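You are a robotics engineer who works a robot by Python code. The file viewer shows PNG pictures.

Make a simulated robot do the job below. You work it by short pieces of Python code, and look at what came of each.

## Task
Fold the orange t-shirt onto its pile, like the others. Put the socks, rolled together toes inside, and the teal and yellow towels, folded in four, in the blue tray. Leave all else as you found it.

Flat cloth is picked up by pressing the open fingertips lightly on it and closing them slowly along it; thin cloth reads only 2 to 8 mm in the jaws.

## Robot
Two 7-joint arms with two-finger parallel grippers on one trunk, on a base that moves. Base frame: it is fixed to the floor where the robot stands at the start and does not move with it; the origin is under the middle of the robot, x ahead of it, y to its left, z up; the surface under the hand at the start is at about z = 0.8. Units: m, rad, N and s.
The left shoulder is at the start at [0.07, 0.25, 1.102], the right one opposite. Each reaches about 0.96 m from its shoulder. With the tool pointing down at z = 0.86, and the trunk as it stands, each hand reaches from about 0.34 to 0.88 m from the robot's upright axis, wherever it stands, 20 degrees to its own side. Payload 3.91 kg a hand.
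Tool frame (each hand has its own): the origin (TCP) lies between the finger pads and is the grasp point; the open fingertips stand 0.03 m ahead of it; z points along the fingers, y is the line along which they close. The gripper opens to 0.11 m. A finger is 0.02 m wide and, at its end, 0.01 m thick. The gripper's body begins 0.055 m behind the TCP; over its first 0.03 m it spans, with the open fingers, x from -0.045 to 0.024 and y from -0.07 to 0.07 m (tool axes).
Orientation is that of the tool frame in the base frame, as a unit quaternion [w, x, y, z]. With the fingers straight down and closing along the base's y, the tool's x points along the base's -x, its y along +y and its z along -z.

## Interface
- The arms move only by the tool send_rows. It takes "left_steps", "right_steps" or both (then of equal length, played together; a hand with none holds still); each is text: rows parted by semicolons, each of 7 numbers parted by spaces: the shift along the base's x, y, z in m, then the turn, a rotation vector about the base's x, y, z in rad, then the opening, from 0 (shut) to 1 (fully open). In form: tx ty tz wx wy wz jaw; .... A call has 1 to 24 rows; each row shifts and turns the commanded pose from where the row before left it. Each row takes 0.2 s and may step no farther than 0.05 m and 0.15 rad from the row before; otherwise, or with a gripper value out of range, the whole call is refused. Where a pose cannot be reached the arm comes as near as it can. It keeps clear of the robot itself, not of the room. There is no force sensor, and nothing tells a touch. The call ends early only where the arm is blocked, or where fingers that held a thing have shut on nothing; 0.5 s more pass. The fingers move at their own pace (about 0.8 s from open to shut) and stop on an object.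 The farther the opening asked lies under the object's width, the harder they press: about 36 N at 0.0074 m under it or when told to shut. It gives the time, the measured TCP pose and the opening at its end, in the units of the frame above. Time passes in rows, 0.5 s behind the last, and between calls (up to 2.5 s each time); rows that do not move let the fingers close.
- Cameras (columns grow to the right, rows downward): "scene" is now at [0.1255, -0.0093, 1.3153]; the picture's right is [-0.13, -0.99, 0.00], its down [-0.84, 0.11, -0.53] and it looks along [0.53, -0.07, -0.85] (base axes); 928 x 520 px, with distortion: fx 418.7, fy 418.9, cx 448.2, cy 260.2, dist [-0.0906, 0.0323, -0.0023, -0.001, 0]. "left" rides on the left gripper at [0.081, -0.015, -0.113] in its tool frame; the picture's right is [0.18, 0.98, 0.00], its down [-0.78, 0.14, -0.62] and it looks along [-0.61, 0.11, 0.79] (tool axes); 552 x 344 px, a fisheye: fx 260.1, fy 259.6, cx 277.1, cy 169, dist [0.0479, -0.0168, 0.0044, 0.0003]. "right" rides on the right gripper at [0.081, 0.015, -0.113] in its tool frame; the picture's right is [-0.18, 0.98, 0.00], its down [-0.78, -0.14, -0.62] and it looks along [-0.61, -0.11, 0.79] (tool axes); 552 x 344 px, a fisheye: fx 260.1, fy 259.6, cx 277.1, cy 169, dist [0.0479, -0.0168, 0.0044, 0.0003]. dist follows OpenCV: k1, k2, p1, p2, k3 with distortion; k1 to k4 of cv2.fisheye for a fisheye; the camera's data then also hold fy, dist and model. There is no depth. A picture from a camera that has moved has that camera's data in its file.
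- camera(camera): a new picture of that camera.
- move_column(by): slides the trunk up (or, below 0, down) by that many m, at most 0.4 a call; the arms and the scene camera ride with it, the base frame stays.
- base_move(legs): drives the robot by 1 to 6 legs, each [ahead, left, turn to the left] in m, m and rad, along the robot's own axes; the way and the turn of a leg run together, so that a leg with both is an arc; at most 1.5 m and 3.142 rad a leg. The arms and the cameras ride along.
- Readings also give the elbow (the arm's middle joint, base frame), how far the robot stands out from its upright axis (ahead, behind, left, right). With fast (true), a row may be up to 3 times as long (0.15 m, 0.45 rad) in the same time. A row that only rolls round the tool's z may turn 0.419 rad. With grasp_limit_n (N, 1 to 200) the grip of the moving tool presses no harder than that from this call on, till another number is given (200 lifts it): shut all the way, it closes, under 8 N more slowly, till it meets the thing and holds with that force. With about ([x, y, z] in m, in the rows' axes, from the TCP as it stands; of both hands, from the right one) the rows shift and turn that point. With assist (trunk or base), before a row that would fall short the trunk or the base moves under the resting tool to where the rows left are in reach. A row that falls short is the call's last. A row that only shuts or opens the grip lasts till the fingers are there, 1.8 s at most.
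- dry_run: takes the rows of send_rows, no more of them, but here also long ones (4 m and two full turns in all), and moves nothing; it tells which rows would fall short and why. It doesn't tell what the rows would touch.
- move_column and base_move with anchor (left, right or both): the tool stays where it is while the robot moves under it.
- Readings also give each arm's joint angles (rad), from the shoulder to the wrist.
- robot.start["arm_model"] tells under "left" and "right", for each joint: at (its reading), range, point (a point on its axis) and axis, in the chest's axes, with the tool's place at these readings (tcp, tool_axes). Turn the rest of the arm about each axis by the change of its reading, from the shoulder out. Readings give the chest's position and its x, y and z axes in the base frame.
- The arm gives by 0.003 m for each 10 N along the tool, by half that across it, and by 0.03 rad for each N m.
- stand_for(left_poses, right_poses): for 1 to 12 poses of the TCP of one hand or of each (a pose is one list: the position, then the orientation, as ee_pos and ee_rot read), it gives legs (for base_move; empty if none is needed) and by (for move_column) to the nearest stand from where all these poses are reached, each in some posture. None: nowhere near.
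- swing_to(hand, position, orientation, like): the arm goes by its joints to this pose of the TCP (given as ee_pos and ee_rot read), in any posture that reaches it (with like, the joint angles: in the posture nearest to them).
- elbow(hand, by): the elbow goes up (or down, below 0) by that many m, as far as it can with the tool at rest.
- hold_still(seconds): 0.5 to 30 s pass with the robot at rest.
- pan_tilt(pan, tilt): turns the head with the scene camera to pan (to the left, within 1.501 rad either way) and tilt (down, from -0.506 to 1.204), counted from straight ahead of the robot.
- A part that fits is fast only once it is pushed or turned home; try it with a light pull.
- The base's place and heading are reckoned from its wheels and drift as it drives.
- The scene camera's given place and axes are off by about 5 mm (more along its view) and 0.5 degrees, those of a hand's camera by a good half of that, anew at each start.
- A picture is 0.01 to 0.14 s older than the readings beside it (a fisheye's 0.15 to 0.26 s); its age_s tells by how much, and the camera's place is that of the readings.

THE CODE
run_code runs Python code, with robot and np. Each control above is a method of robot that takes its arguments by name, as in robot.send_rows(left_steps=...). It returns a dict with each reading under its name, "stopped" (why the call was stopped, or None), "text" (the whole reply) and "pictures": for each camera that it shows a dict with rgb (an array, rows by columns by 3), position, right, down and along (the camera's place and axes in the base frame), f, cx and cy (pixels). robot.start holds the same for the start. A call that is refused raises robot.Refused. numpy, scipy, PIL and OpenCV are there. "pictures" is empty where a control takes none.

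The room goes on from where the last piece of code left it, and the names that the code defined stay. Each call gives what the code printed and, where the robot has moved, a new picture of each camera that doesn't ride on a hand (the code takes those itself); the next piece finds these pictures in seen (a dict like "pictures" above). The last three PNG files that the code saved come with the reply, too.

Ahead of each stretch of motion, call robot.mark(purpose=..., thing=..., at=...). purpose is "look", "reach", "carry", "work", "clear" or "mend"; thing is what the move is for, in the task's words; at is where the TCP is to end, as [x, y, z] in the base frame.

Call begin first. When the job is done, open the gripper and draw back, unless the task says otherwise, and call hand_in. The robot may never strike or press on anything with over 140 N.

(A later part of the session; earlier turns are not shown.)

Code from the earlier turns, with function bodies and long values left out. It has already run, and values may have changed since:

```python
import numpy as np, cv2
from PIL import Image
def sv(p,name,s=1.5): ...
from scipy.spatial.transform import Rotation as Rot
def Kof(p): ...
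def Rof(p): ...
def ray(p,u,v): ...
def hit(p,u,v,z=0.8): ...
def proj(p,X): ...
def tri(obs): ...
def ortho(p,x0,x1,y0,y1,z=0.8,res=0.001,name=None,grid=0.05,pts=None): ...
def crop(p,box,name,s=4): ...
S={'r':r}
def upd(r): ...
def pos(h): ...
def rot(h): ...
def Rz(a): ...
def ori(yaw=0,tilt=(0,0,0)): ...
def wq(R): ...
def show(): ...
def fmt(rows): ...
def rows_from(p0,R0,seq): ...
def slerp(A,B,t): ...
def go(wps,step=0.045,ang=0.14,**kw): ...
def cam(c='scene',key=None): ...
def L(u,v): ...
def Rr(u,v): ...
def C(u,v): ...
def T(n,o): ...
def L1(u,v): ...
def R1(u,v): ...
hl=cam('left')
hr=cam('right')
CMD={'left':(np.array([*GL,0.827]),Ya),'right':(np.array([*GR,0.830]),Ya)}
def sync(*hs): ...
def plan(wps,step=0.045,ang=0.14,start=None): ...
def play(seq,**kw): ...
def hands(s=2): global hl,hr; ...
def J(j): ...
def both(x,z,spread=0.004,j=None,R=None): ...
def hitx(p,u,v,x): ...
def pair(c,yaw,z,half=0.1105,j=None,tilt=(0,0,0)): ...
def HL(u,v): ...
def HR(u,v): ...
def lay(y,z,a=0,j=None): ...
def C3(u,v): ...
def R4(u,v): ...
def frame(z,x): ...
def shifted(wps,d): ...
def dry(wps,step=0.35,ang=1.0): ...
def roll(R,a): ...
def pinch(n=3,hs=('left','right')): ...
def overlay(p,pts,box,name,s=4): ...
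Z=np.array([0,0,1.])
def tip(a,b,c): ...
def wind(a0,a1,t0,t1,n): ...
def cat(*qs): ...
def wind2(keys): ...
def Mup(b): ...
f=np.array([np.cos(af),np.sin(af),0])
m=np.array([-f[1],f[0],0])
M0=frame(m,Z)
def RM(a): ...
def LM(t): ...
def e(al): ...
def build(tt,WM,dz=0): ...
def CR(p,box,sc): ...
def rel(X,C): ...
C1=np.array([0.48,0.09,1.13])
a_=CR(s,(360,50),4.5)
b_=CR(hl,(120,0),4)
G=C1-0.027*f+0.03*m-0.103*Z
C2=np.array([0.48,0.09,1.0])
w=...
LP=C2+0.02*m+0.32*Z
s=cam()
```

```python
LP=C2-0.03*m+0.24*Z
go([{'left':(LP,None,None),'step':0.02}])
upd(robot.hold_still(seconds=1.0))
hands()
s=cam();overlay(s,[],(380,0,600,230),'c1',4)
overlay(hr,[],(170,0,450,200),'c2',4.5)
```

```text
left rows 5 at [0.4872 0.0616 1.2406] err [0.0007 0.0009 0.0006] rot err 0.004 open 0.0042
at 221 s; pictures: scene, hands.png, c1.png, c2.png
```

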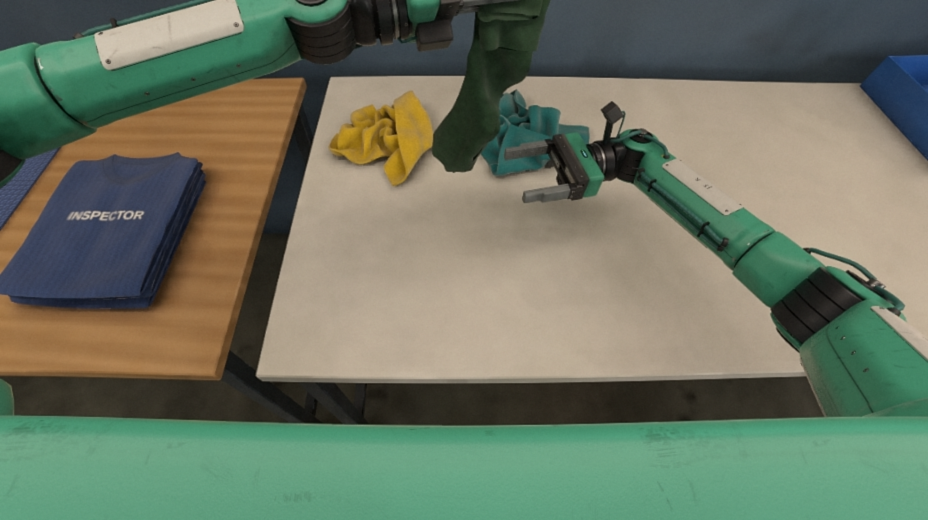

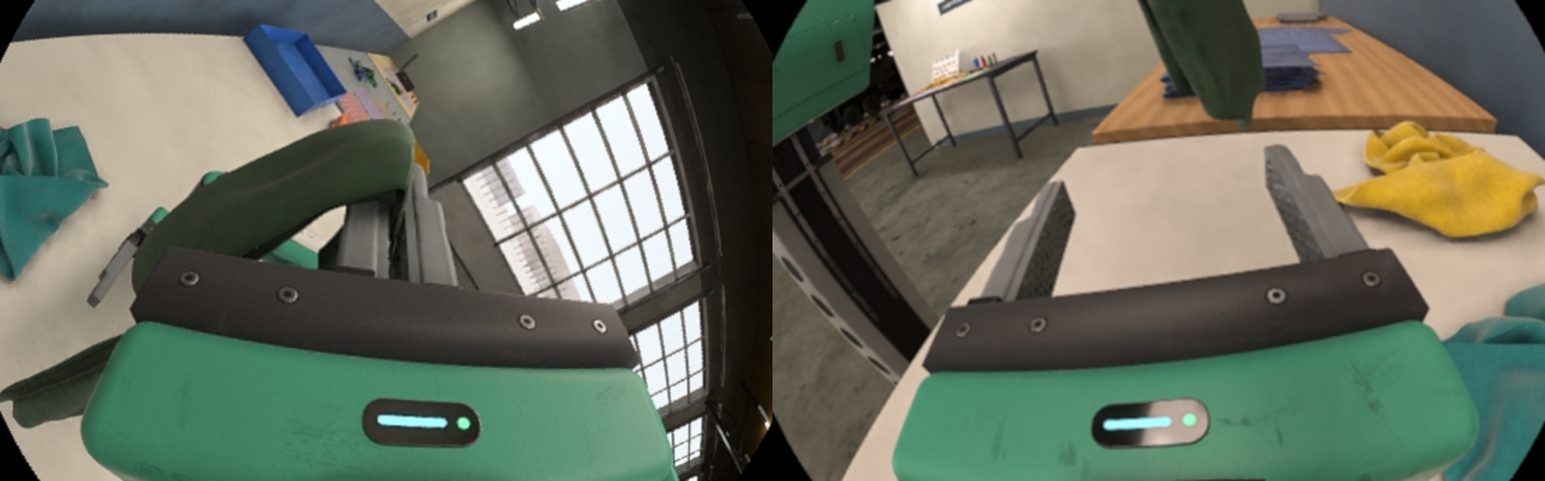

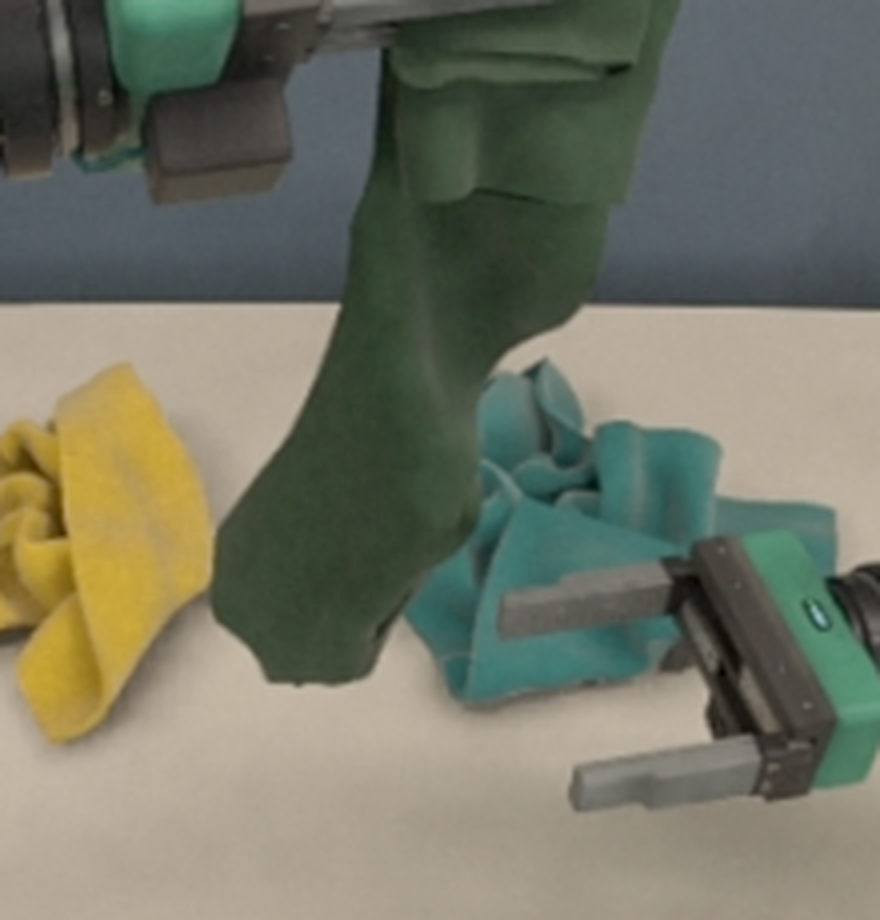

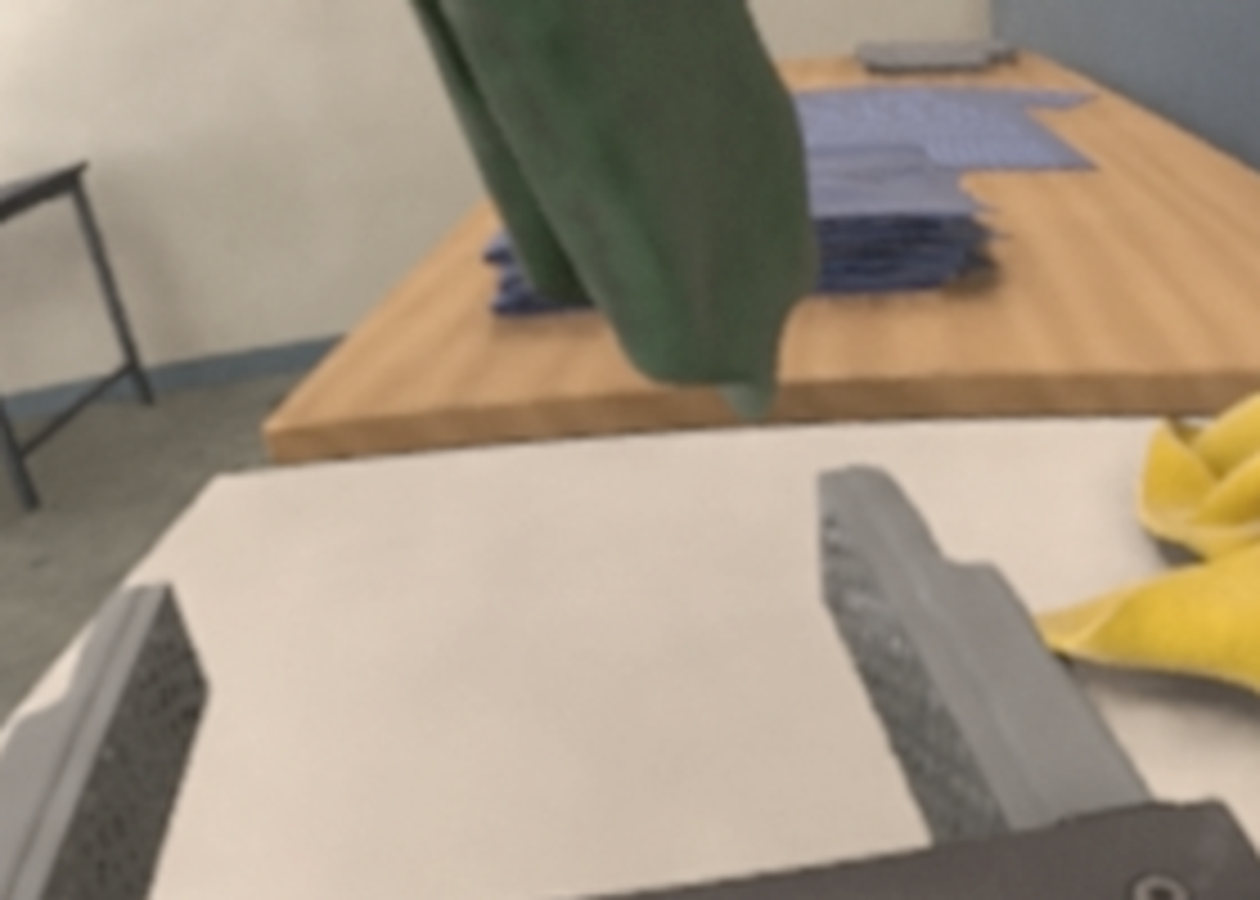

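```python
a_=CR(s,(380,0),4);b_=CR(hr,(170,0),4.5)
for n,A,B in [('spike',(298,686),(758,418)),('Btoe',(345,683),(670,382)),('Atoe',(365,672),(570,303)),('Atoe2',(275,682),(600,300)),('side',(215,590),(815,280)),('side2',(228,520),(797,100))]:
    print(rel(T(n,[a_(*A),b_(*B)]),C2))
overlay(s,[],(420,100,520,190),'c1',11)
overlay(hl,[],(0,200,140,330),'c2',8)
```

```text
spike [0.5304 0.1063 0.9417] [0.0047 0.0047]
[ 0.053  0.005 -0.058]
Btoe [0.5152 0.0872 0.9583] [0.0044 0.0044]
[ 0.034 -0.01  -0.042]
Atoe [0.5003 0.0801 0.9783] [0.0035 0.0035]
[ 0.018 -0.014 -0.022]
Atoe2 [0.5012 0.1155 0.9696] [0.0016 0.0016]
[ 0.026  0.02  -0.03 ]
side [0.5499 0.139  0.9679] [0.0034 0.0034]
[ 0.079  0.033 -0.032]
side2 [0.5481 0.1331 1.0084] [0.002 0.002]
[0.076 0.027 0.008]
at 221 s; pictures: c1.png, c2.png
```

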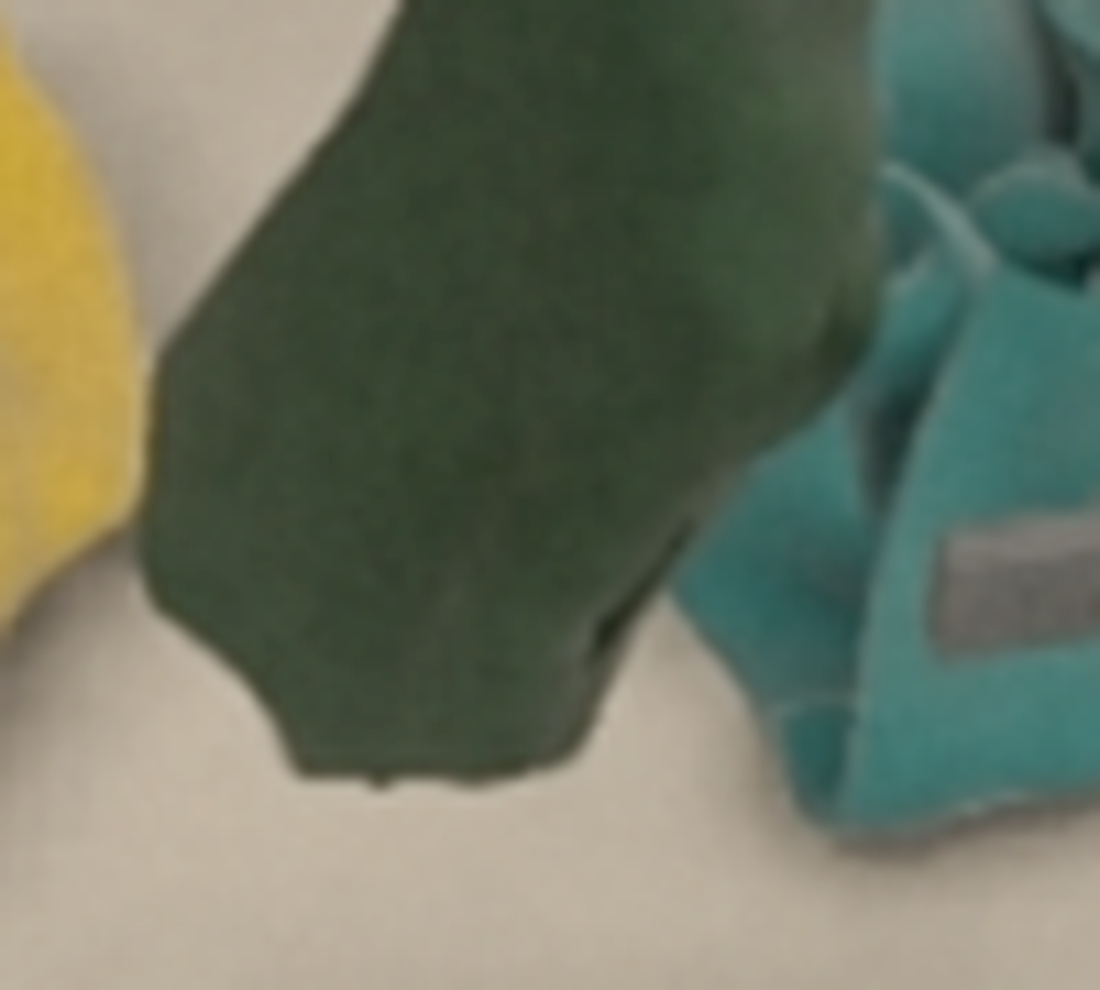

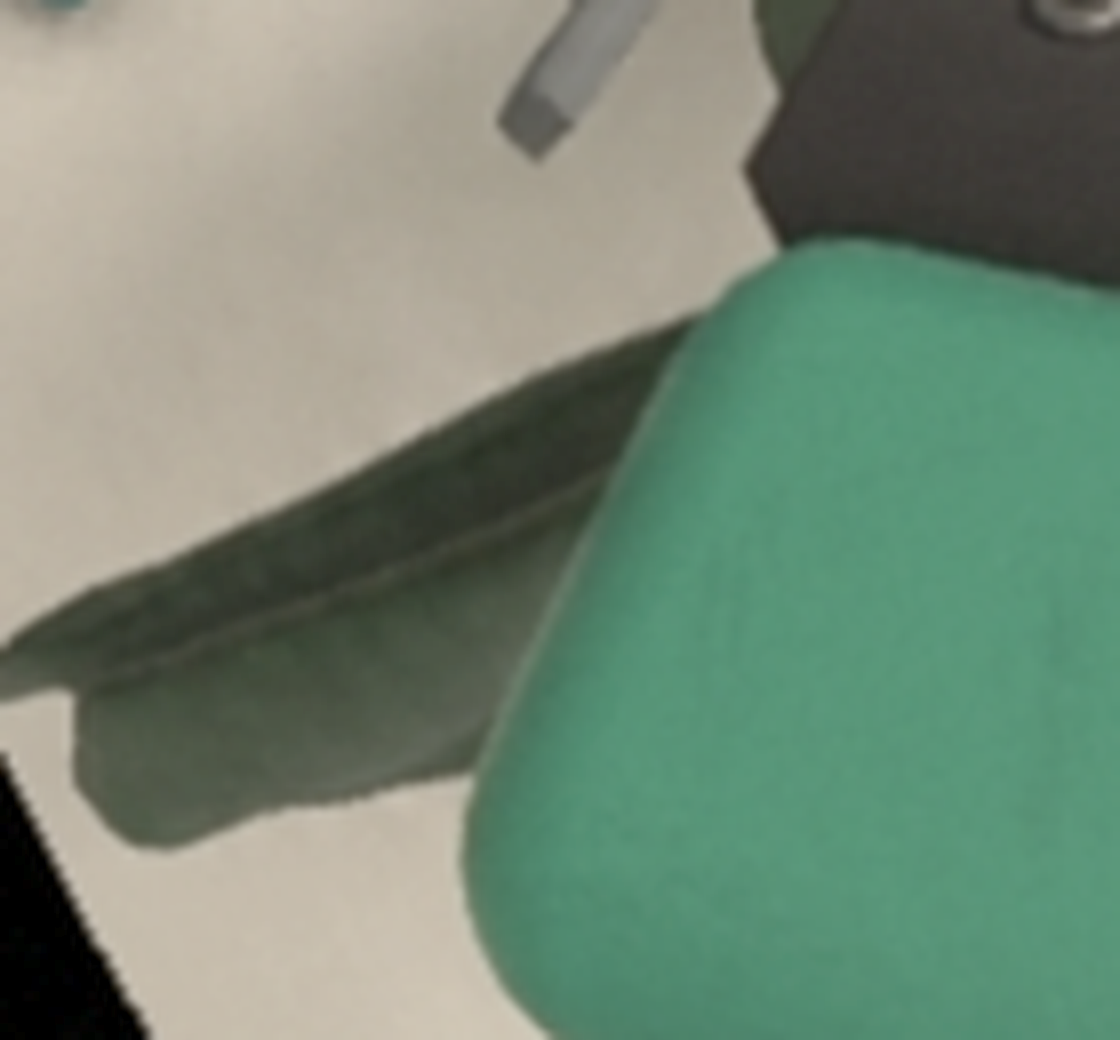

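```python
def planeview(p,O,U,V,u0,u1,v0,v1,name,res=0.0004,grid=0.02):
    us=np.arange(u1,u0,-res);vs=np.arange(v1,v0,-res);UU,VV=np.meshgrid(us,vs)
    X=O+UU.reshape(-1,1)*U+VV.reshape(-1,1)*V; uv=proj(p,X).astype(np.float32)
    im=cv2.remap(np.ascontiguousarray(p['rgb']),uv[:,0].reshape(UU.shape),uv[:,1].reshape(UU.shape),cv2.INTER_CUBIC)
    im=np.clip((im/255.)**0.75*255,0,255).astype(np.uint8);o=im.copy()
    gv=np.arange(np.ceil(v0/grid)*grid,v1,grid);gu=np.arange(np.ceil(u0/grid)*grid,u1,grid)
    for v in gv: r=int(round((v1-v)/res));cv2.line(o,(0,r),(o.shape[1],r),(255,255,255),1)
    for u in gu: c=int(round((u1-u)/res));cv2.line(o,(c,0),(c,o.shape[0]),(255,255,255),1)
    o=cv2.addWeighted(o,0.3,im,0.7,0)
    for v in gv: cv2.putText(o,'%.2f'%v,(2,int(round((v1-v)/res))-2),0,0.4,(255,255,0),1)
    for u in gu: cv2.putText(o,'%.2f'%u,(int(round((u1-u)/res))-16,12),0,0.36,(255,255,0),1)
    Image.fromarray(o).save(name+'.png')
planeview(s,C2+0.025*f,m,Z,-0.14,0.12,-0.08,0.26,'o1')
```

```text
at 221 s; pictures: o1.png
```

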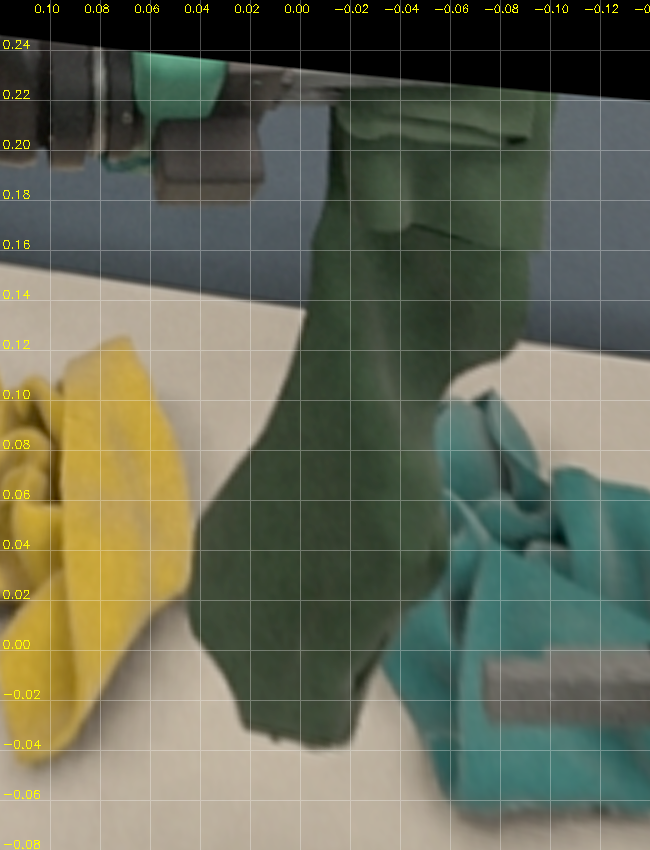

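```python
G2=C2+0.033*f-0.021*m-0.012*Z
Rg=Rot.from_rotvec(f*0.2)*M0
go([{'right':(G2-0.06*m-0.012*Z,Rg,0.92),'n':2},{'right':(G2,None,None),'step':0.02},{'right':J(0),'n':2}])
hands()
s=cam();overlay(s,[],(400,40,600,230),'c1',4.5)
overlay(hr,[],(150,0,430,220),'c2',4.3)
```

```text
right rows 8 at [0.5182 0.0762 0.9868] err [ 0.0014 -0.0005 -0.0012] rot err 0.006 open 0.0035
at 226 s; pictures: scene, hands.png, c1.png, c2.png
```

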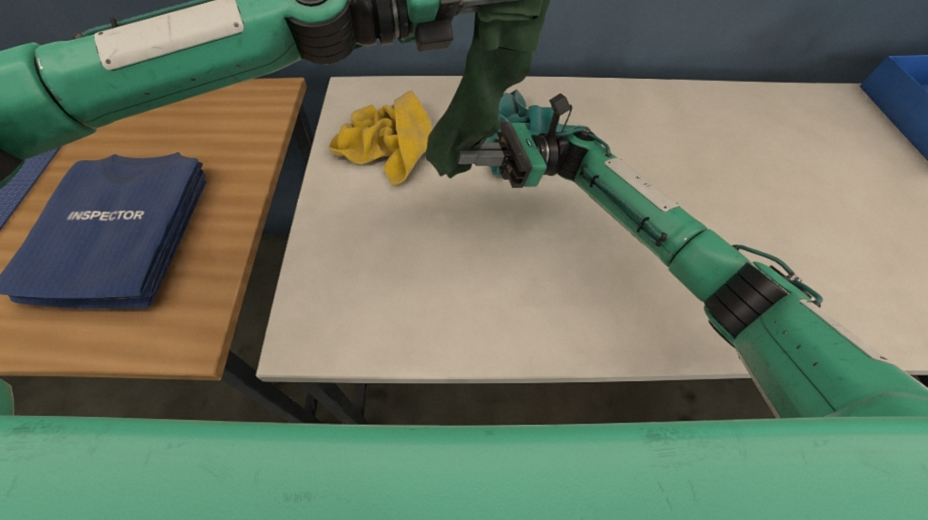

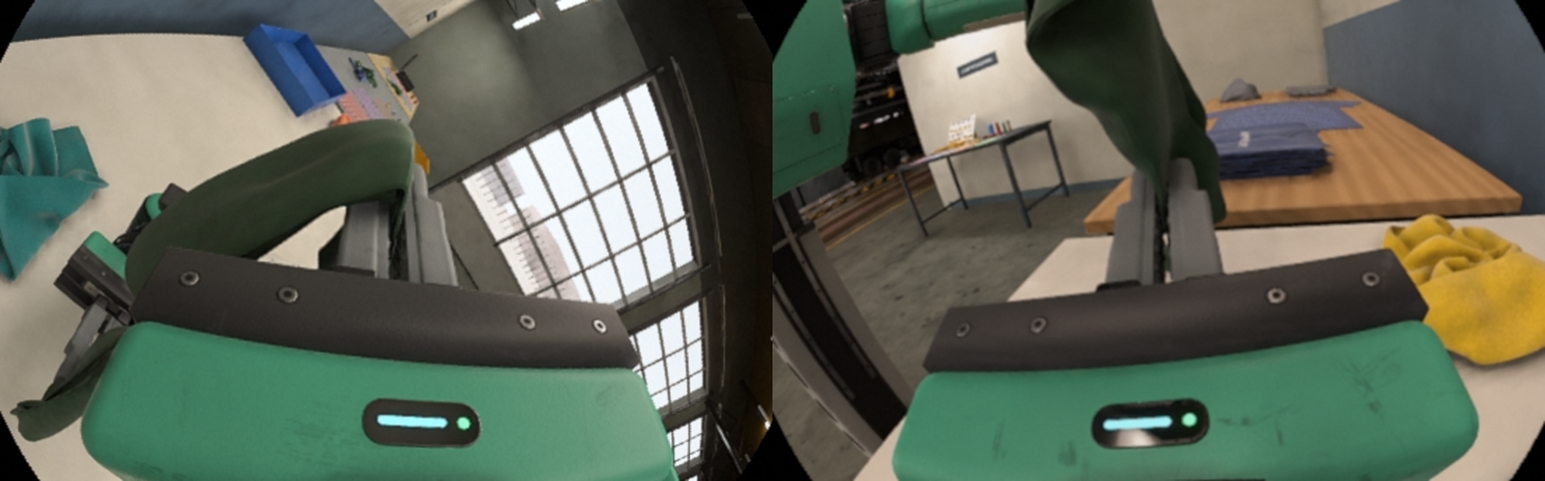

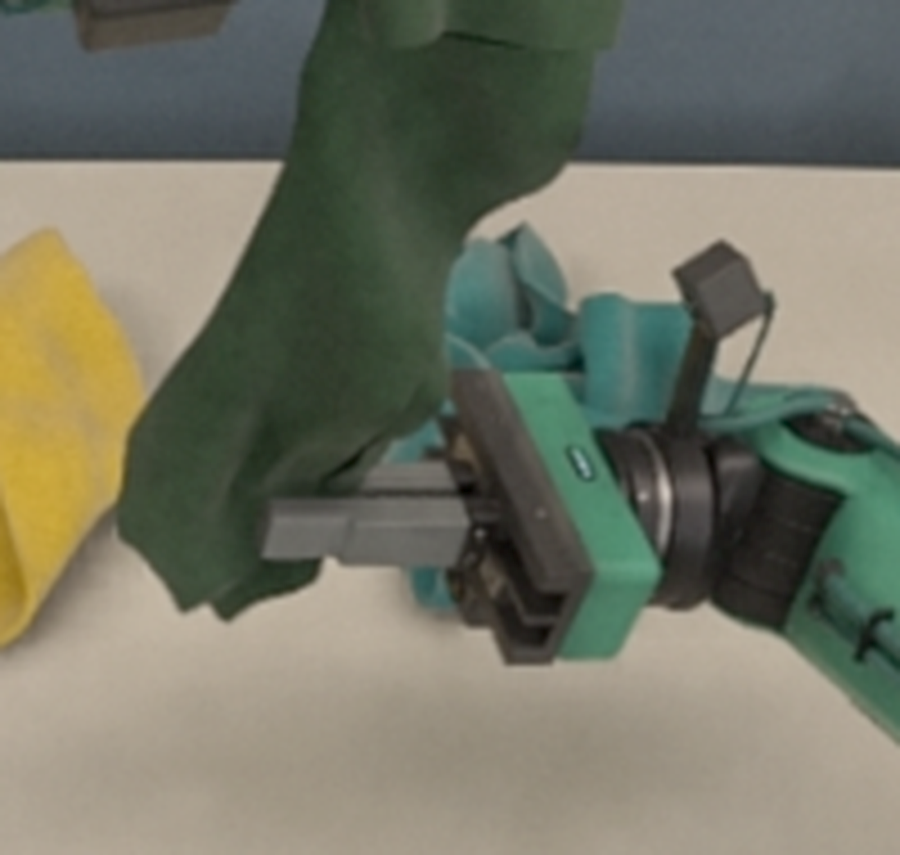

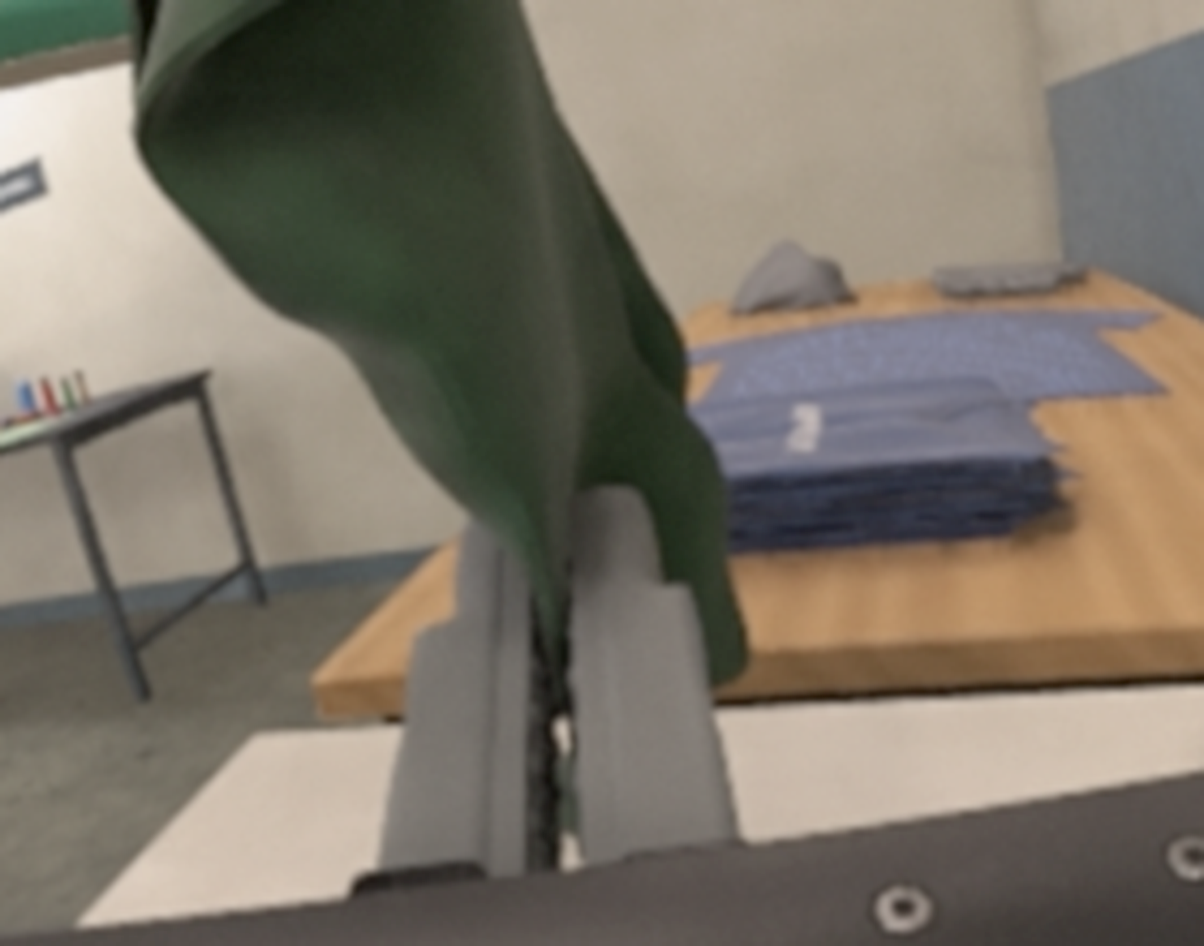

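```python
planeview(s,C2+0.036*f,m,Z,-0.14,0.12,-0.08,0.26,'o1')
```

```text
at 226 s; pictures: o1.png
```

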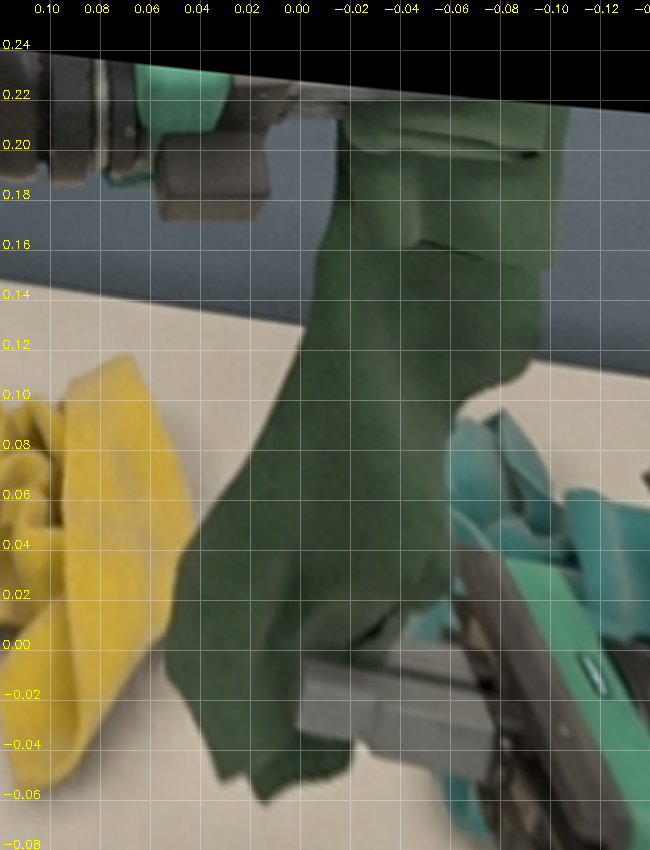

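```python
def Wd(t): return 0.008*min(t,1.57)+0.0185*np.clip(t-1.57,0,6.28)+0.026*max(t-7.85,0)
def rr(t): return np.interp(t,[0,1.57,5,7.85,12],[0.012,0.016,0.018,0.021,0.025])
def gb(b): return np.interp(abs(b),[0,1.57,2.34],[-0.01,0.003,0.02])
def relL(a,psi,extra=0,db=0.034):
    th=0.8-4.9*psi/8.5; be=np.pi-psi-th; t=a+psi
    l=0.272+extra-Wd(t)-gb(be)
    return (rr(t)-0.02*be/2.34)*e(psi-np.pi/2)+l*e(psi)+db*m, LM(th)
CR0=G2.copy()
seq={'left':[],'right':[]}
p0=CMD['left'][0]
for i in (1,2,3):
    d,Rl=relL(0.1*i,0); u=i/3
    seq['right'].append((CR0,slerp(Rg,RM(0.3),u),0)); seq['left'].append((p0*(1-u)+(CR0+d)*u,Rl,0))
for a in np.linspace(0.3,3.7,12)[1:]:
    d,Rl=relL(a,0); seq['right'].append((CR0,RM(a),0)); seq['left'].append((CR0+d,Rl,0))
robot.mark(purpose='work',thing='socks',at=list(CR0))
play(seq)
hands()
s=cam();overlay(s,[],(400,10,600,210),'c1',4.5)
overlay(hr,[],(120,0,450,220),'c2',3.8)
```

```text
left rows 14 at [0.5078 0.1102 1.1883] err [0.0011 0.0009 0.0003] rot err 0.004 open 0.0042
right rows 14 at [0.5177 0.0756 0.9879] err [ 0.0009 -0.0011 -0.0001] rot err 0.004 open 0.0035
at 230 s; pictures: scene, hands.png, c1.png, c2.png
```

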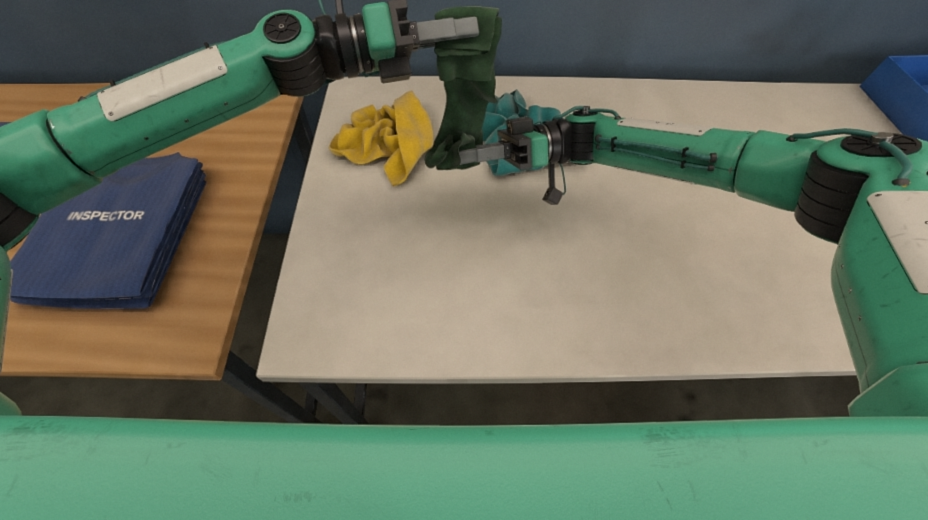

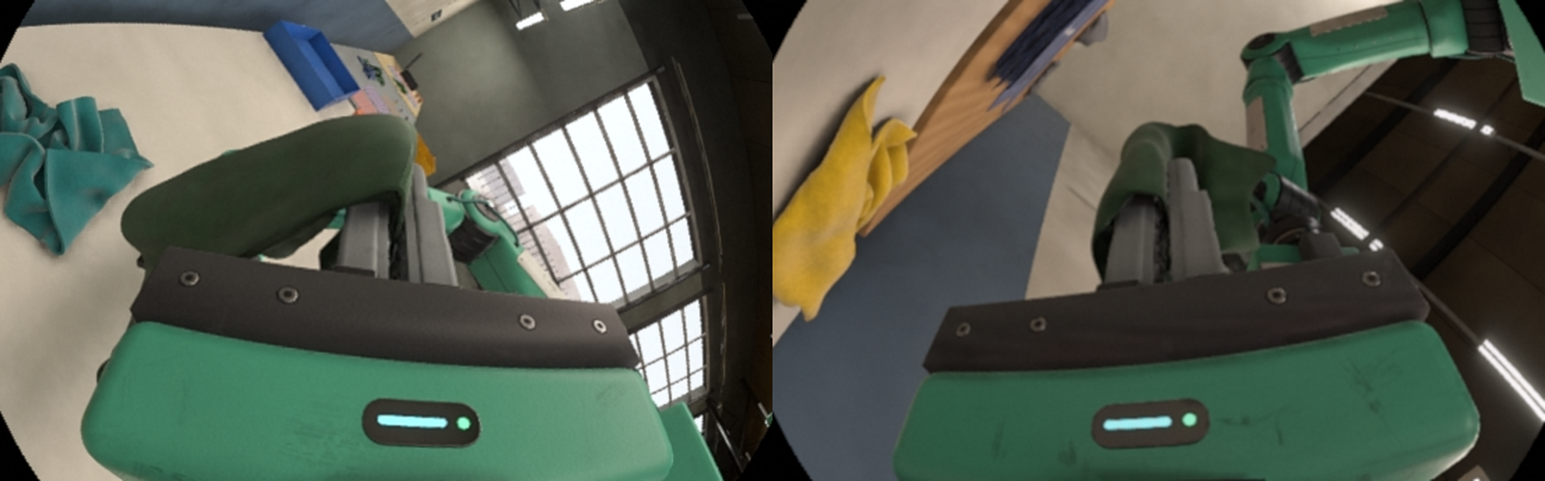

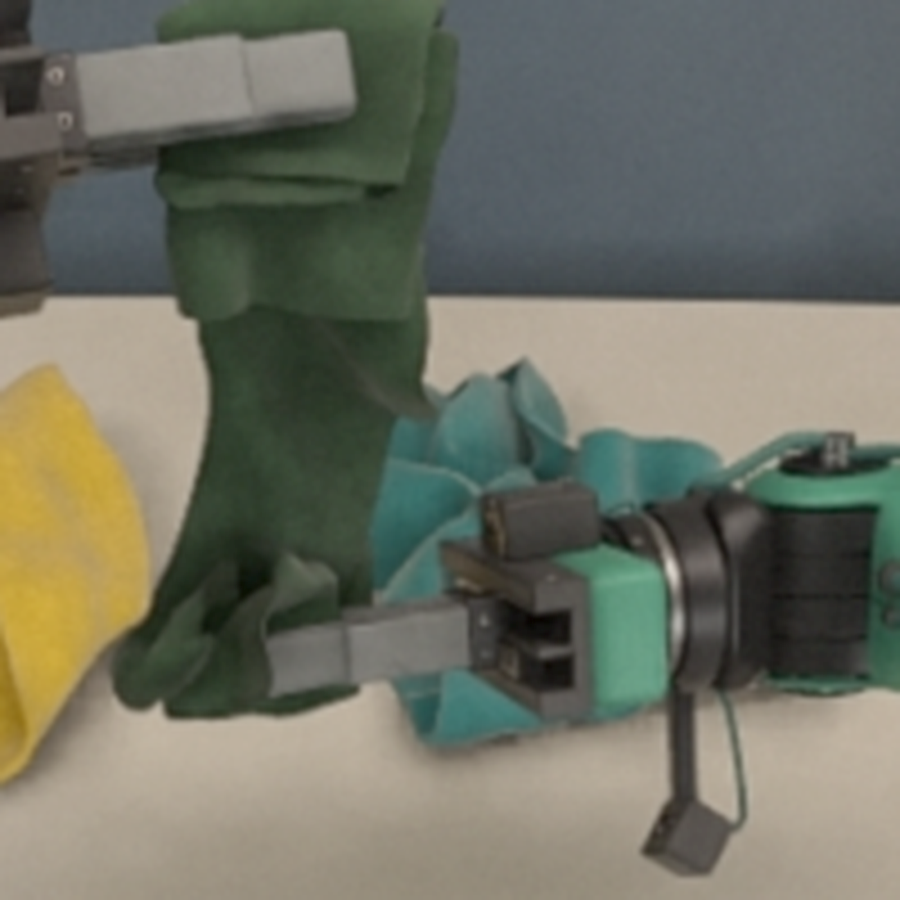

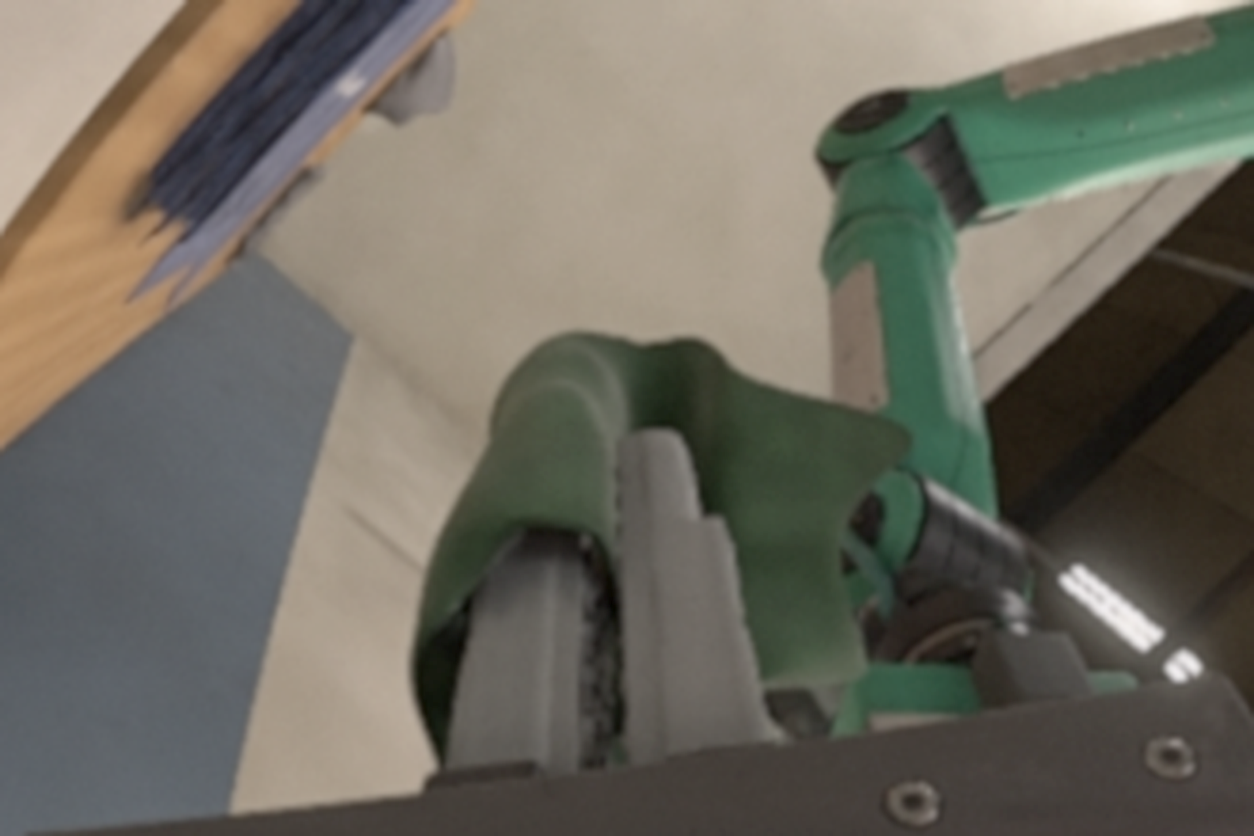

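```python
def flat(d): return d-(d@m)*m
MM=CR0+0.5*flat(relL(3.7,0)[0])
def orbit(p0,p1,n,a0=3.7,a1=3.7,ex0=0,ex1=0,db0=0.034,db1=0.034):
    seq={'left':[],'right':[]}
    for u in np.linspace(0,1,n+1)[1:]:
        a=a0+(a1-a0)*u
        d,Rl=relL(a,p0+(p1-p0)*u,ex0+(ex1-ex0)*u,db0+(db1-db0)*u); c=MM-0.5*flat(d)
        seq['right'].append((c,RM(a),0)); seq['left'].append((c+d,Rl,0))
    return seq
def dryseq(seq,k=1):
    sq={h:seq[h][k-1::k] for h in seq}
    r=robot.dry_run(**{h+'_steps':fmt(rows_from(*CMD[h],sq[h])) for h in sq}); print(r['text'][:700]); return 'every row' in r['text']
if dryseq(orbit(0,8.5,22)):
    play(orbit(0,4.0,17))
hands()
s=cam();overlay(s,[],(380,40,600,240),'c1',4.5)
overlay(hr,[],(120,0,450,220),'c2',3.8)
```

```text
every row is in reach
left rows 17 at [0.5597 0.1215 1.034 ] err [0.0009 0.0006 0.001 ] rot err 0.006 open 0.0042
right rows 17 at [0.4665 0.0638 1.1424] err [ 0.0018 -0.0013 -0.0007] rot err 0.008 open 0.0035
at 235 s; pictures: scene, hands.png, c1.png, c2.png
```

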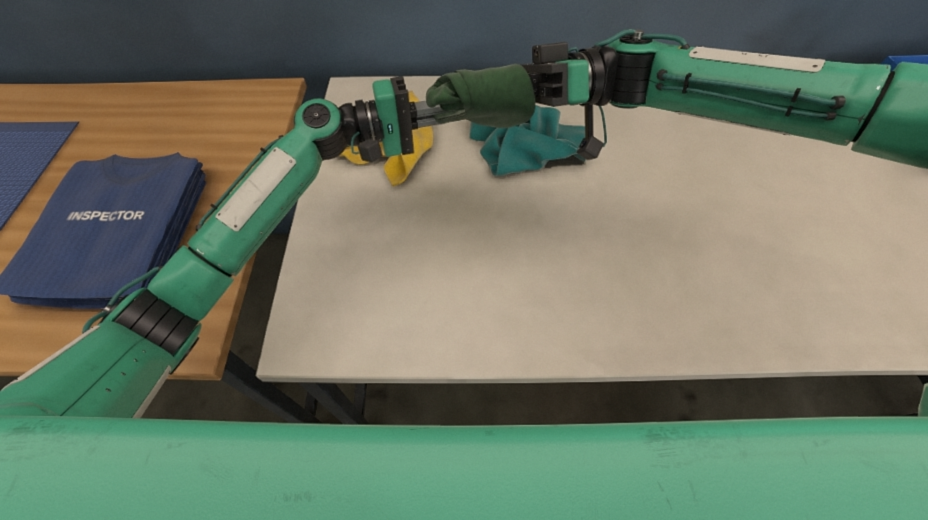

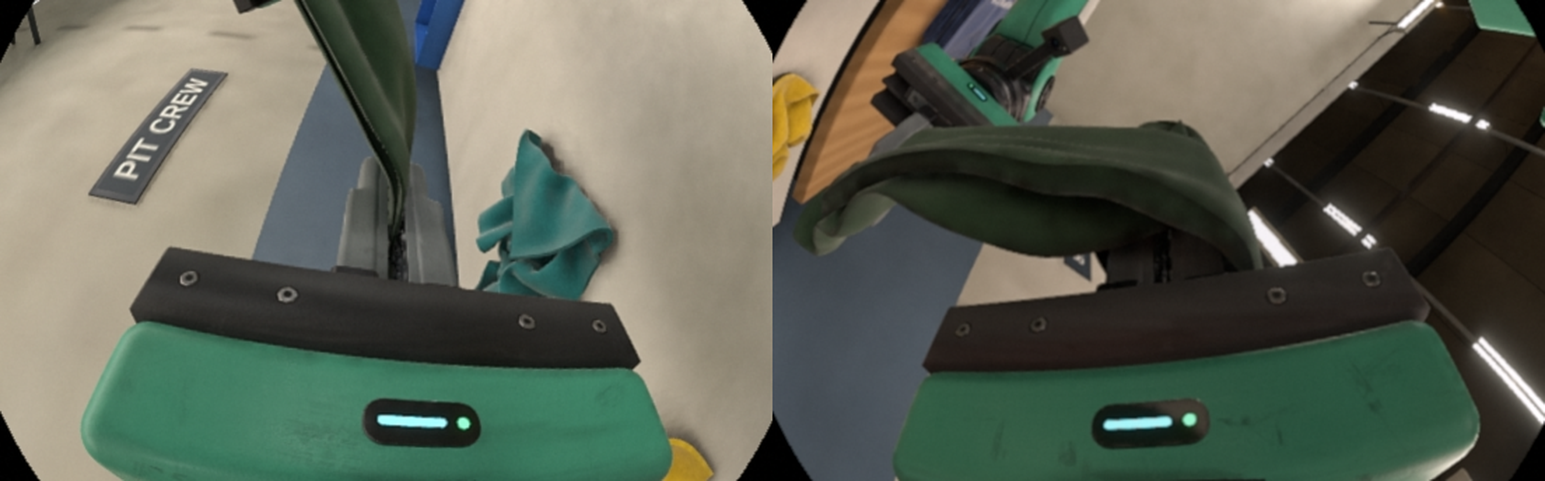

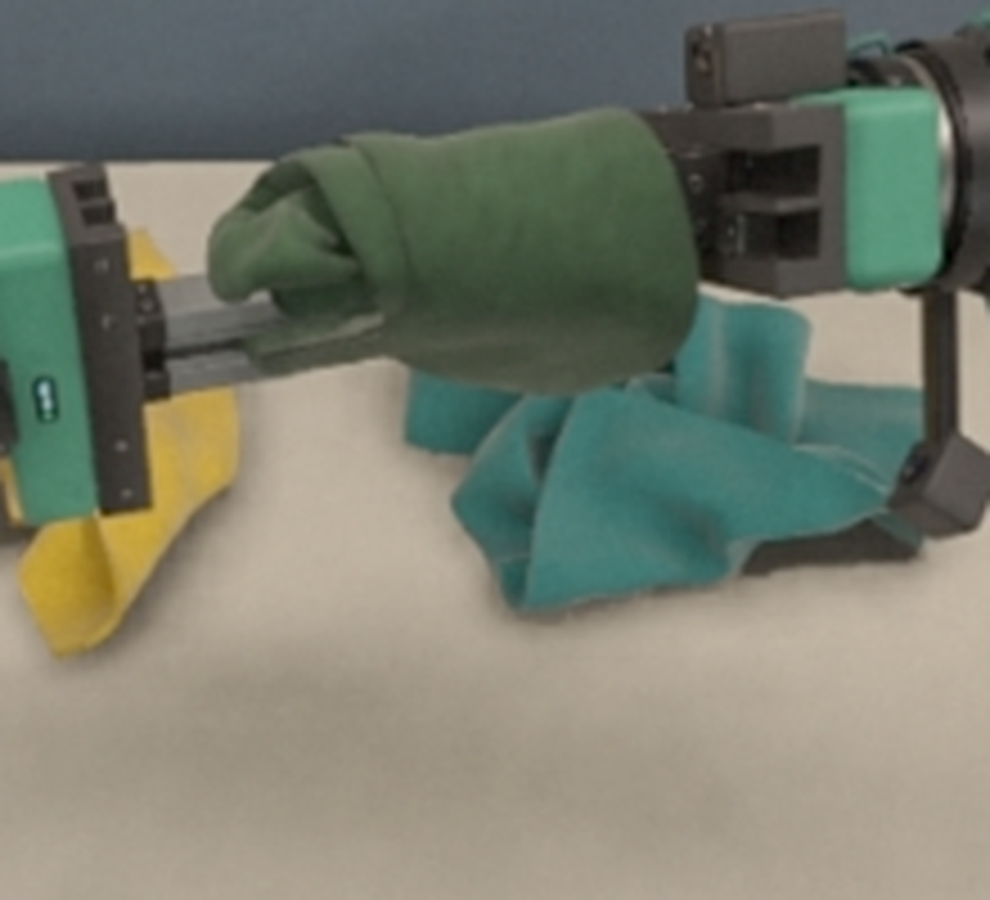

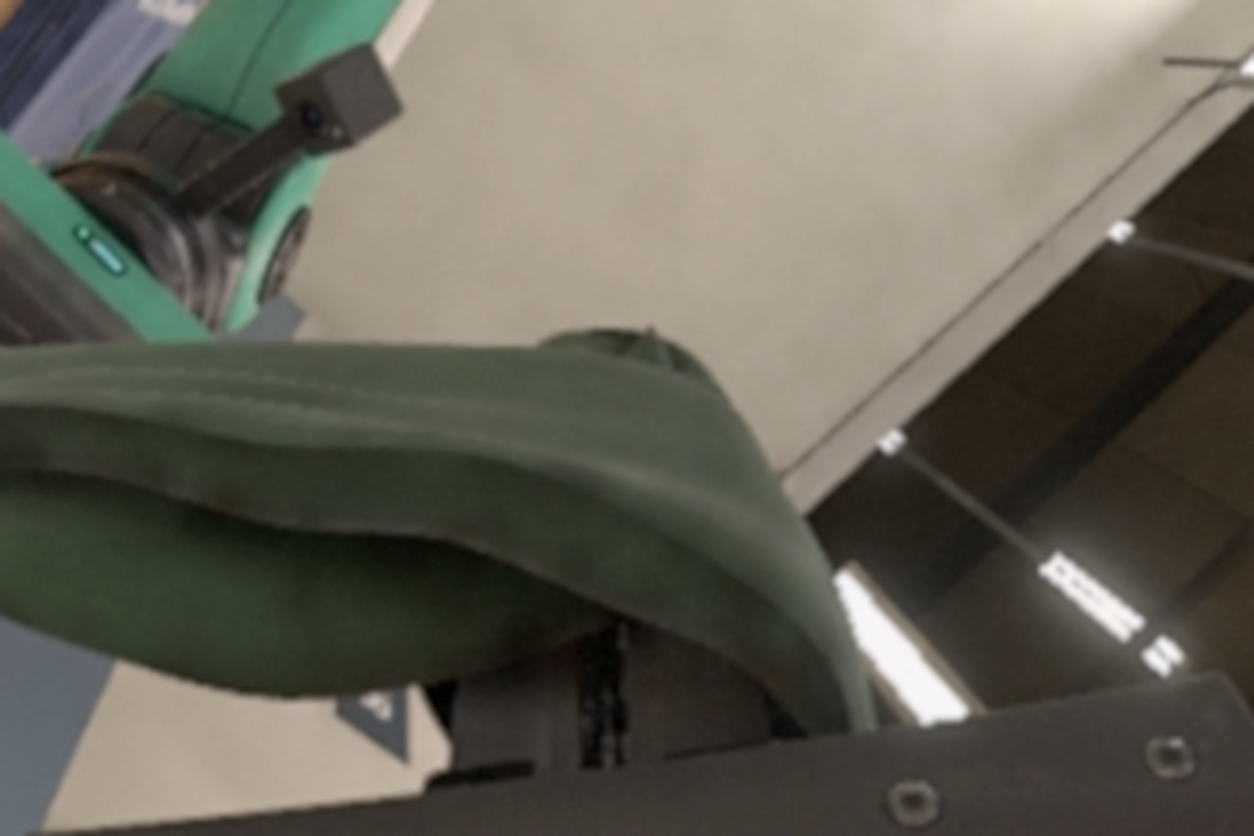

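```python
play(cat(orbit(4.0,4.6,4,db0=0.034,db1=0.07,ex0=0,ex1=-0.004),orbit(4.6,6.6,9,db0=0.07,db1=0.068,ex0=-0.004,ex1=-0.004)))
hands()
s=cam();overlay(s,[],(380,20,600,220),'c1',4.5)
overlay(hr,[],(120,0,450,220),'c2',3.8)
```

```text
left rows 13 at [0.5011 0.1435 1.1315] err [0.0003 0.0007 0.0004] rot err 0.008 open 0.004
right rows 13 at [0.5165 0.0761 1.0444] err [ 0.0013 -0.0003 -0.0005] rot err 0.006 open 0.0035
at 240 s; pictures: scene, hands.png, c1.png, c2.png
```

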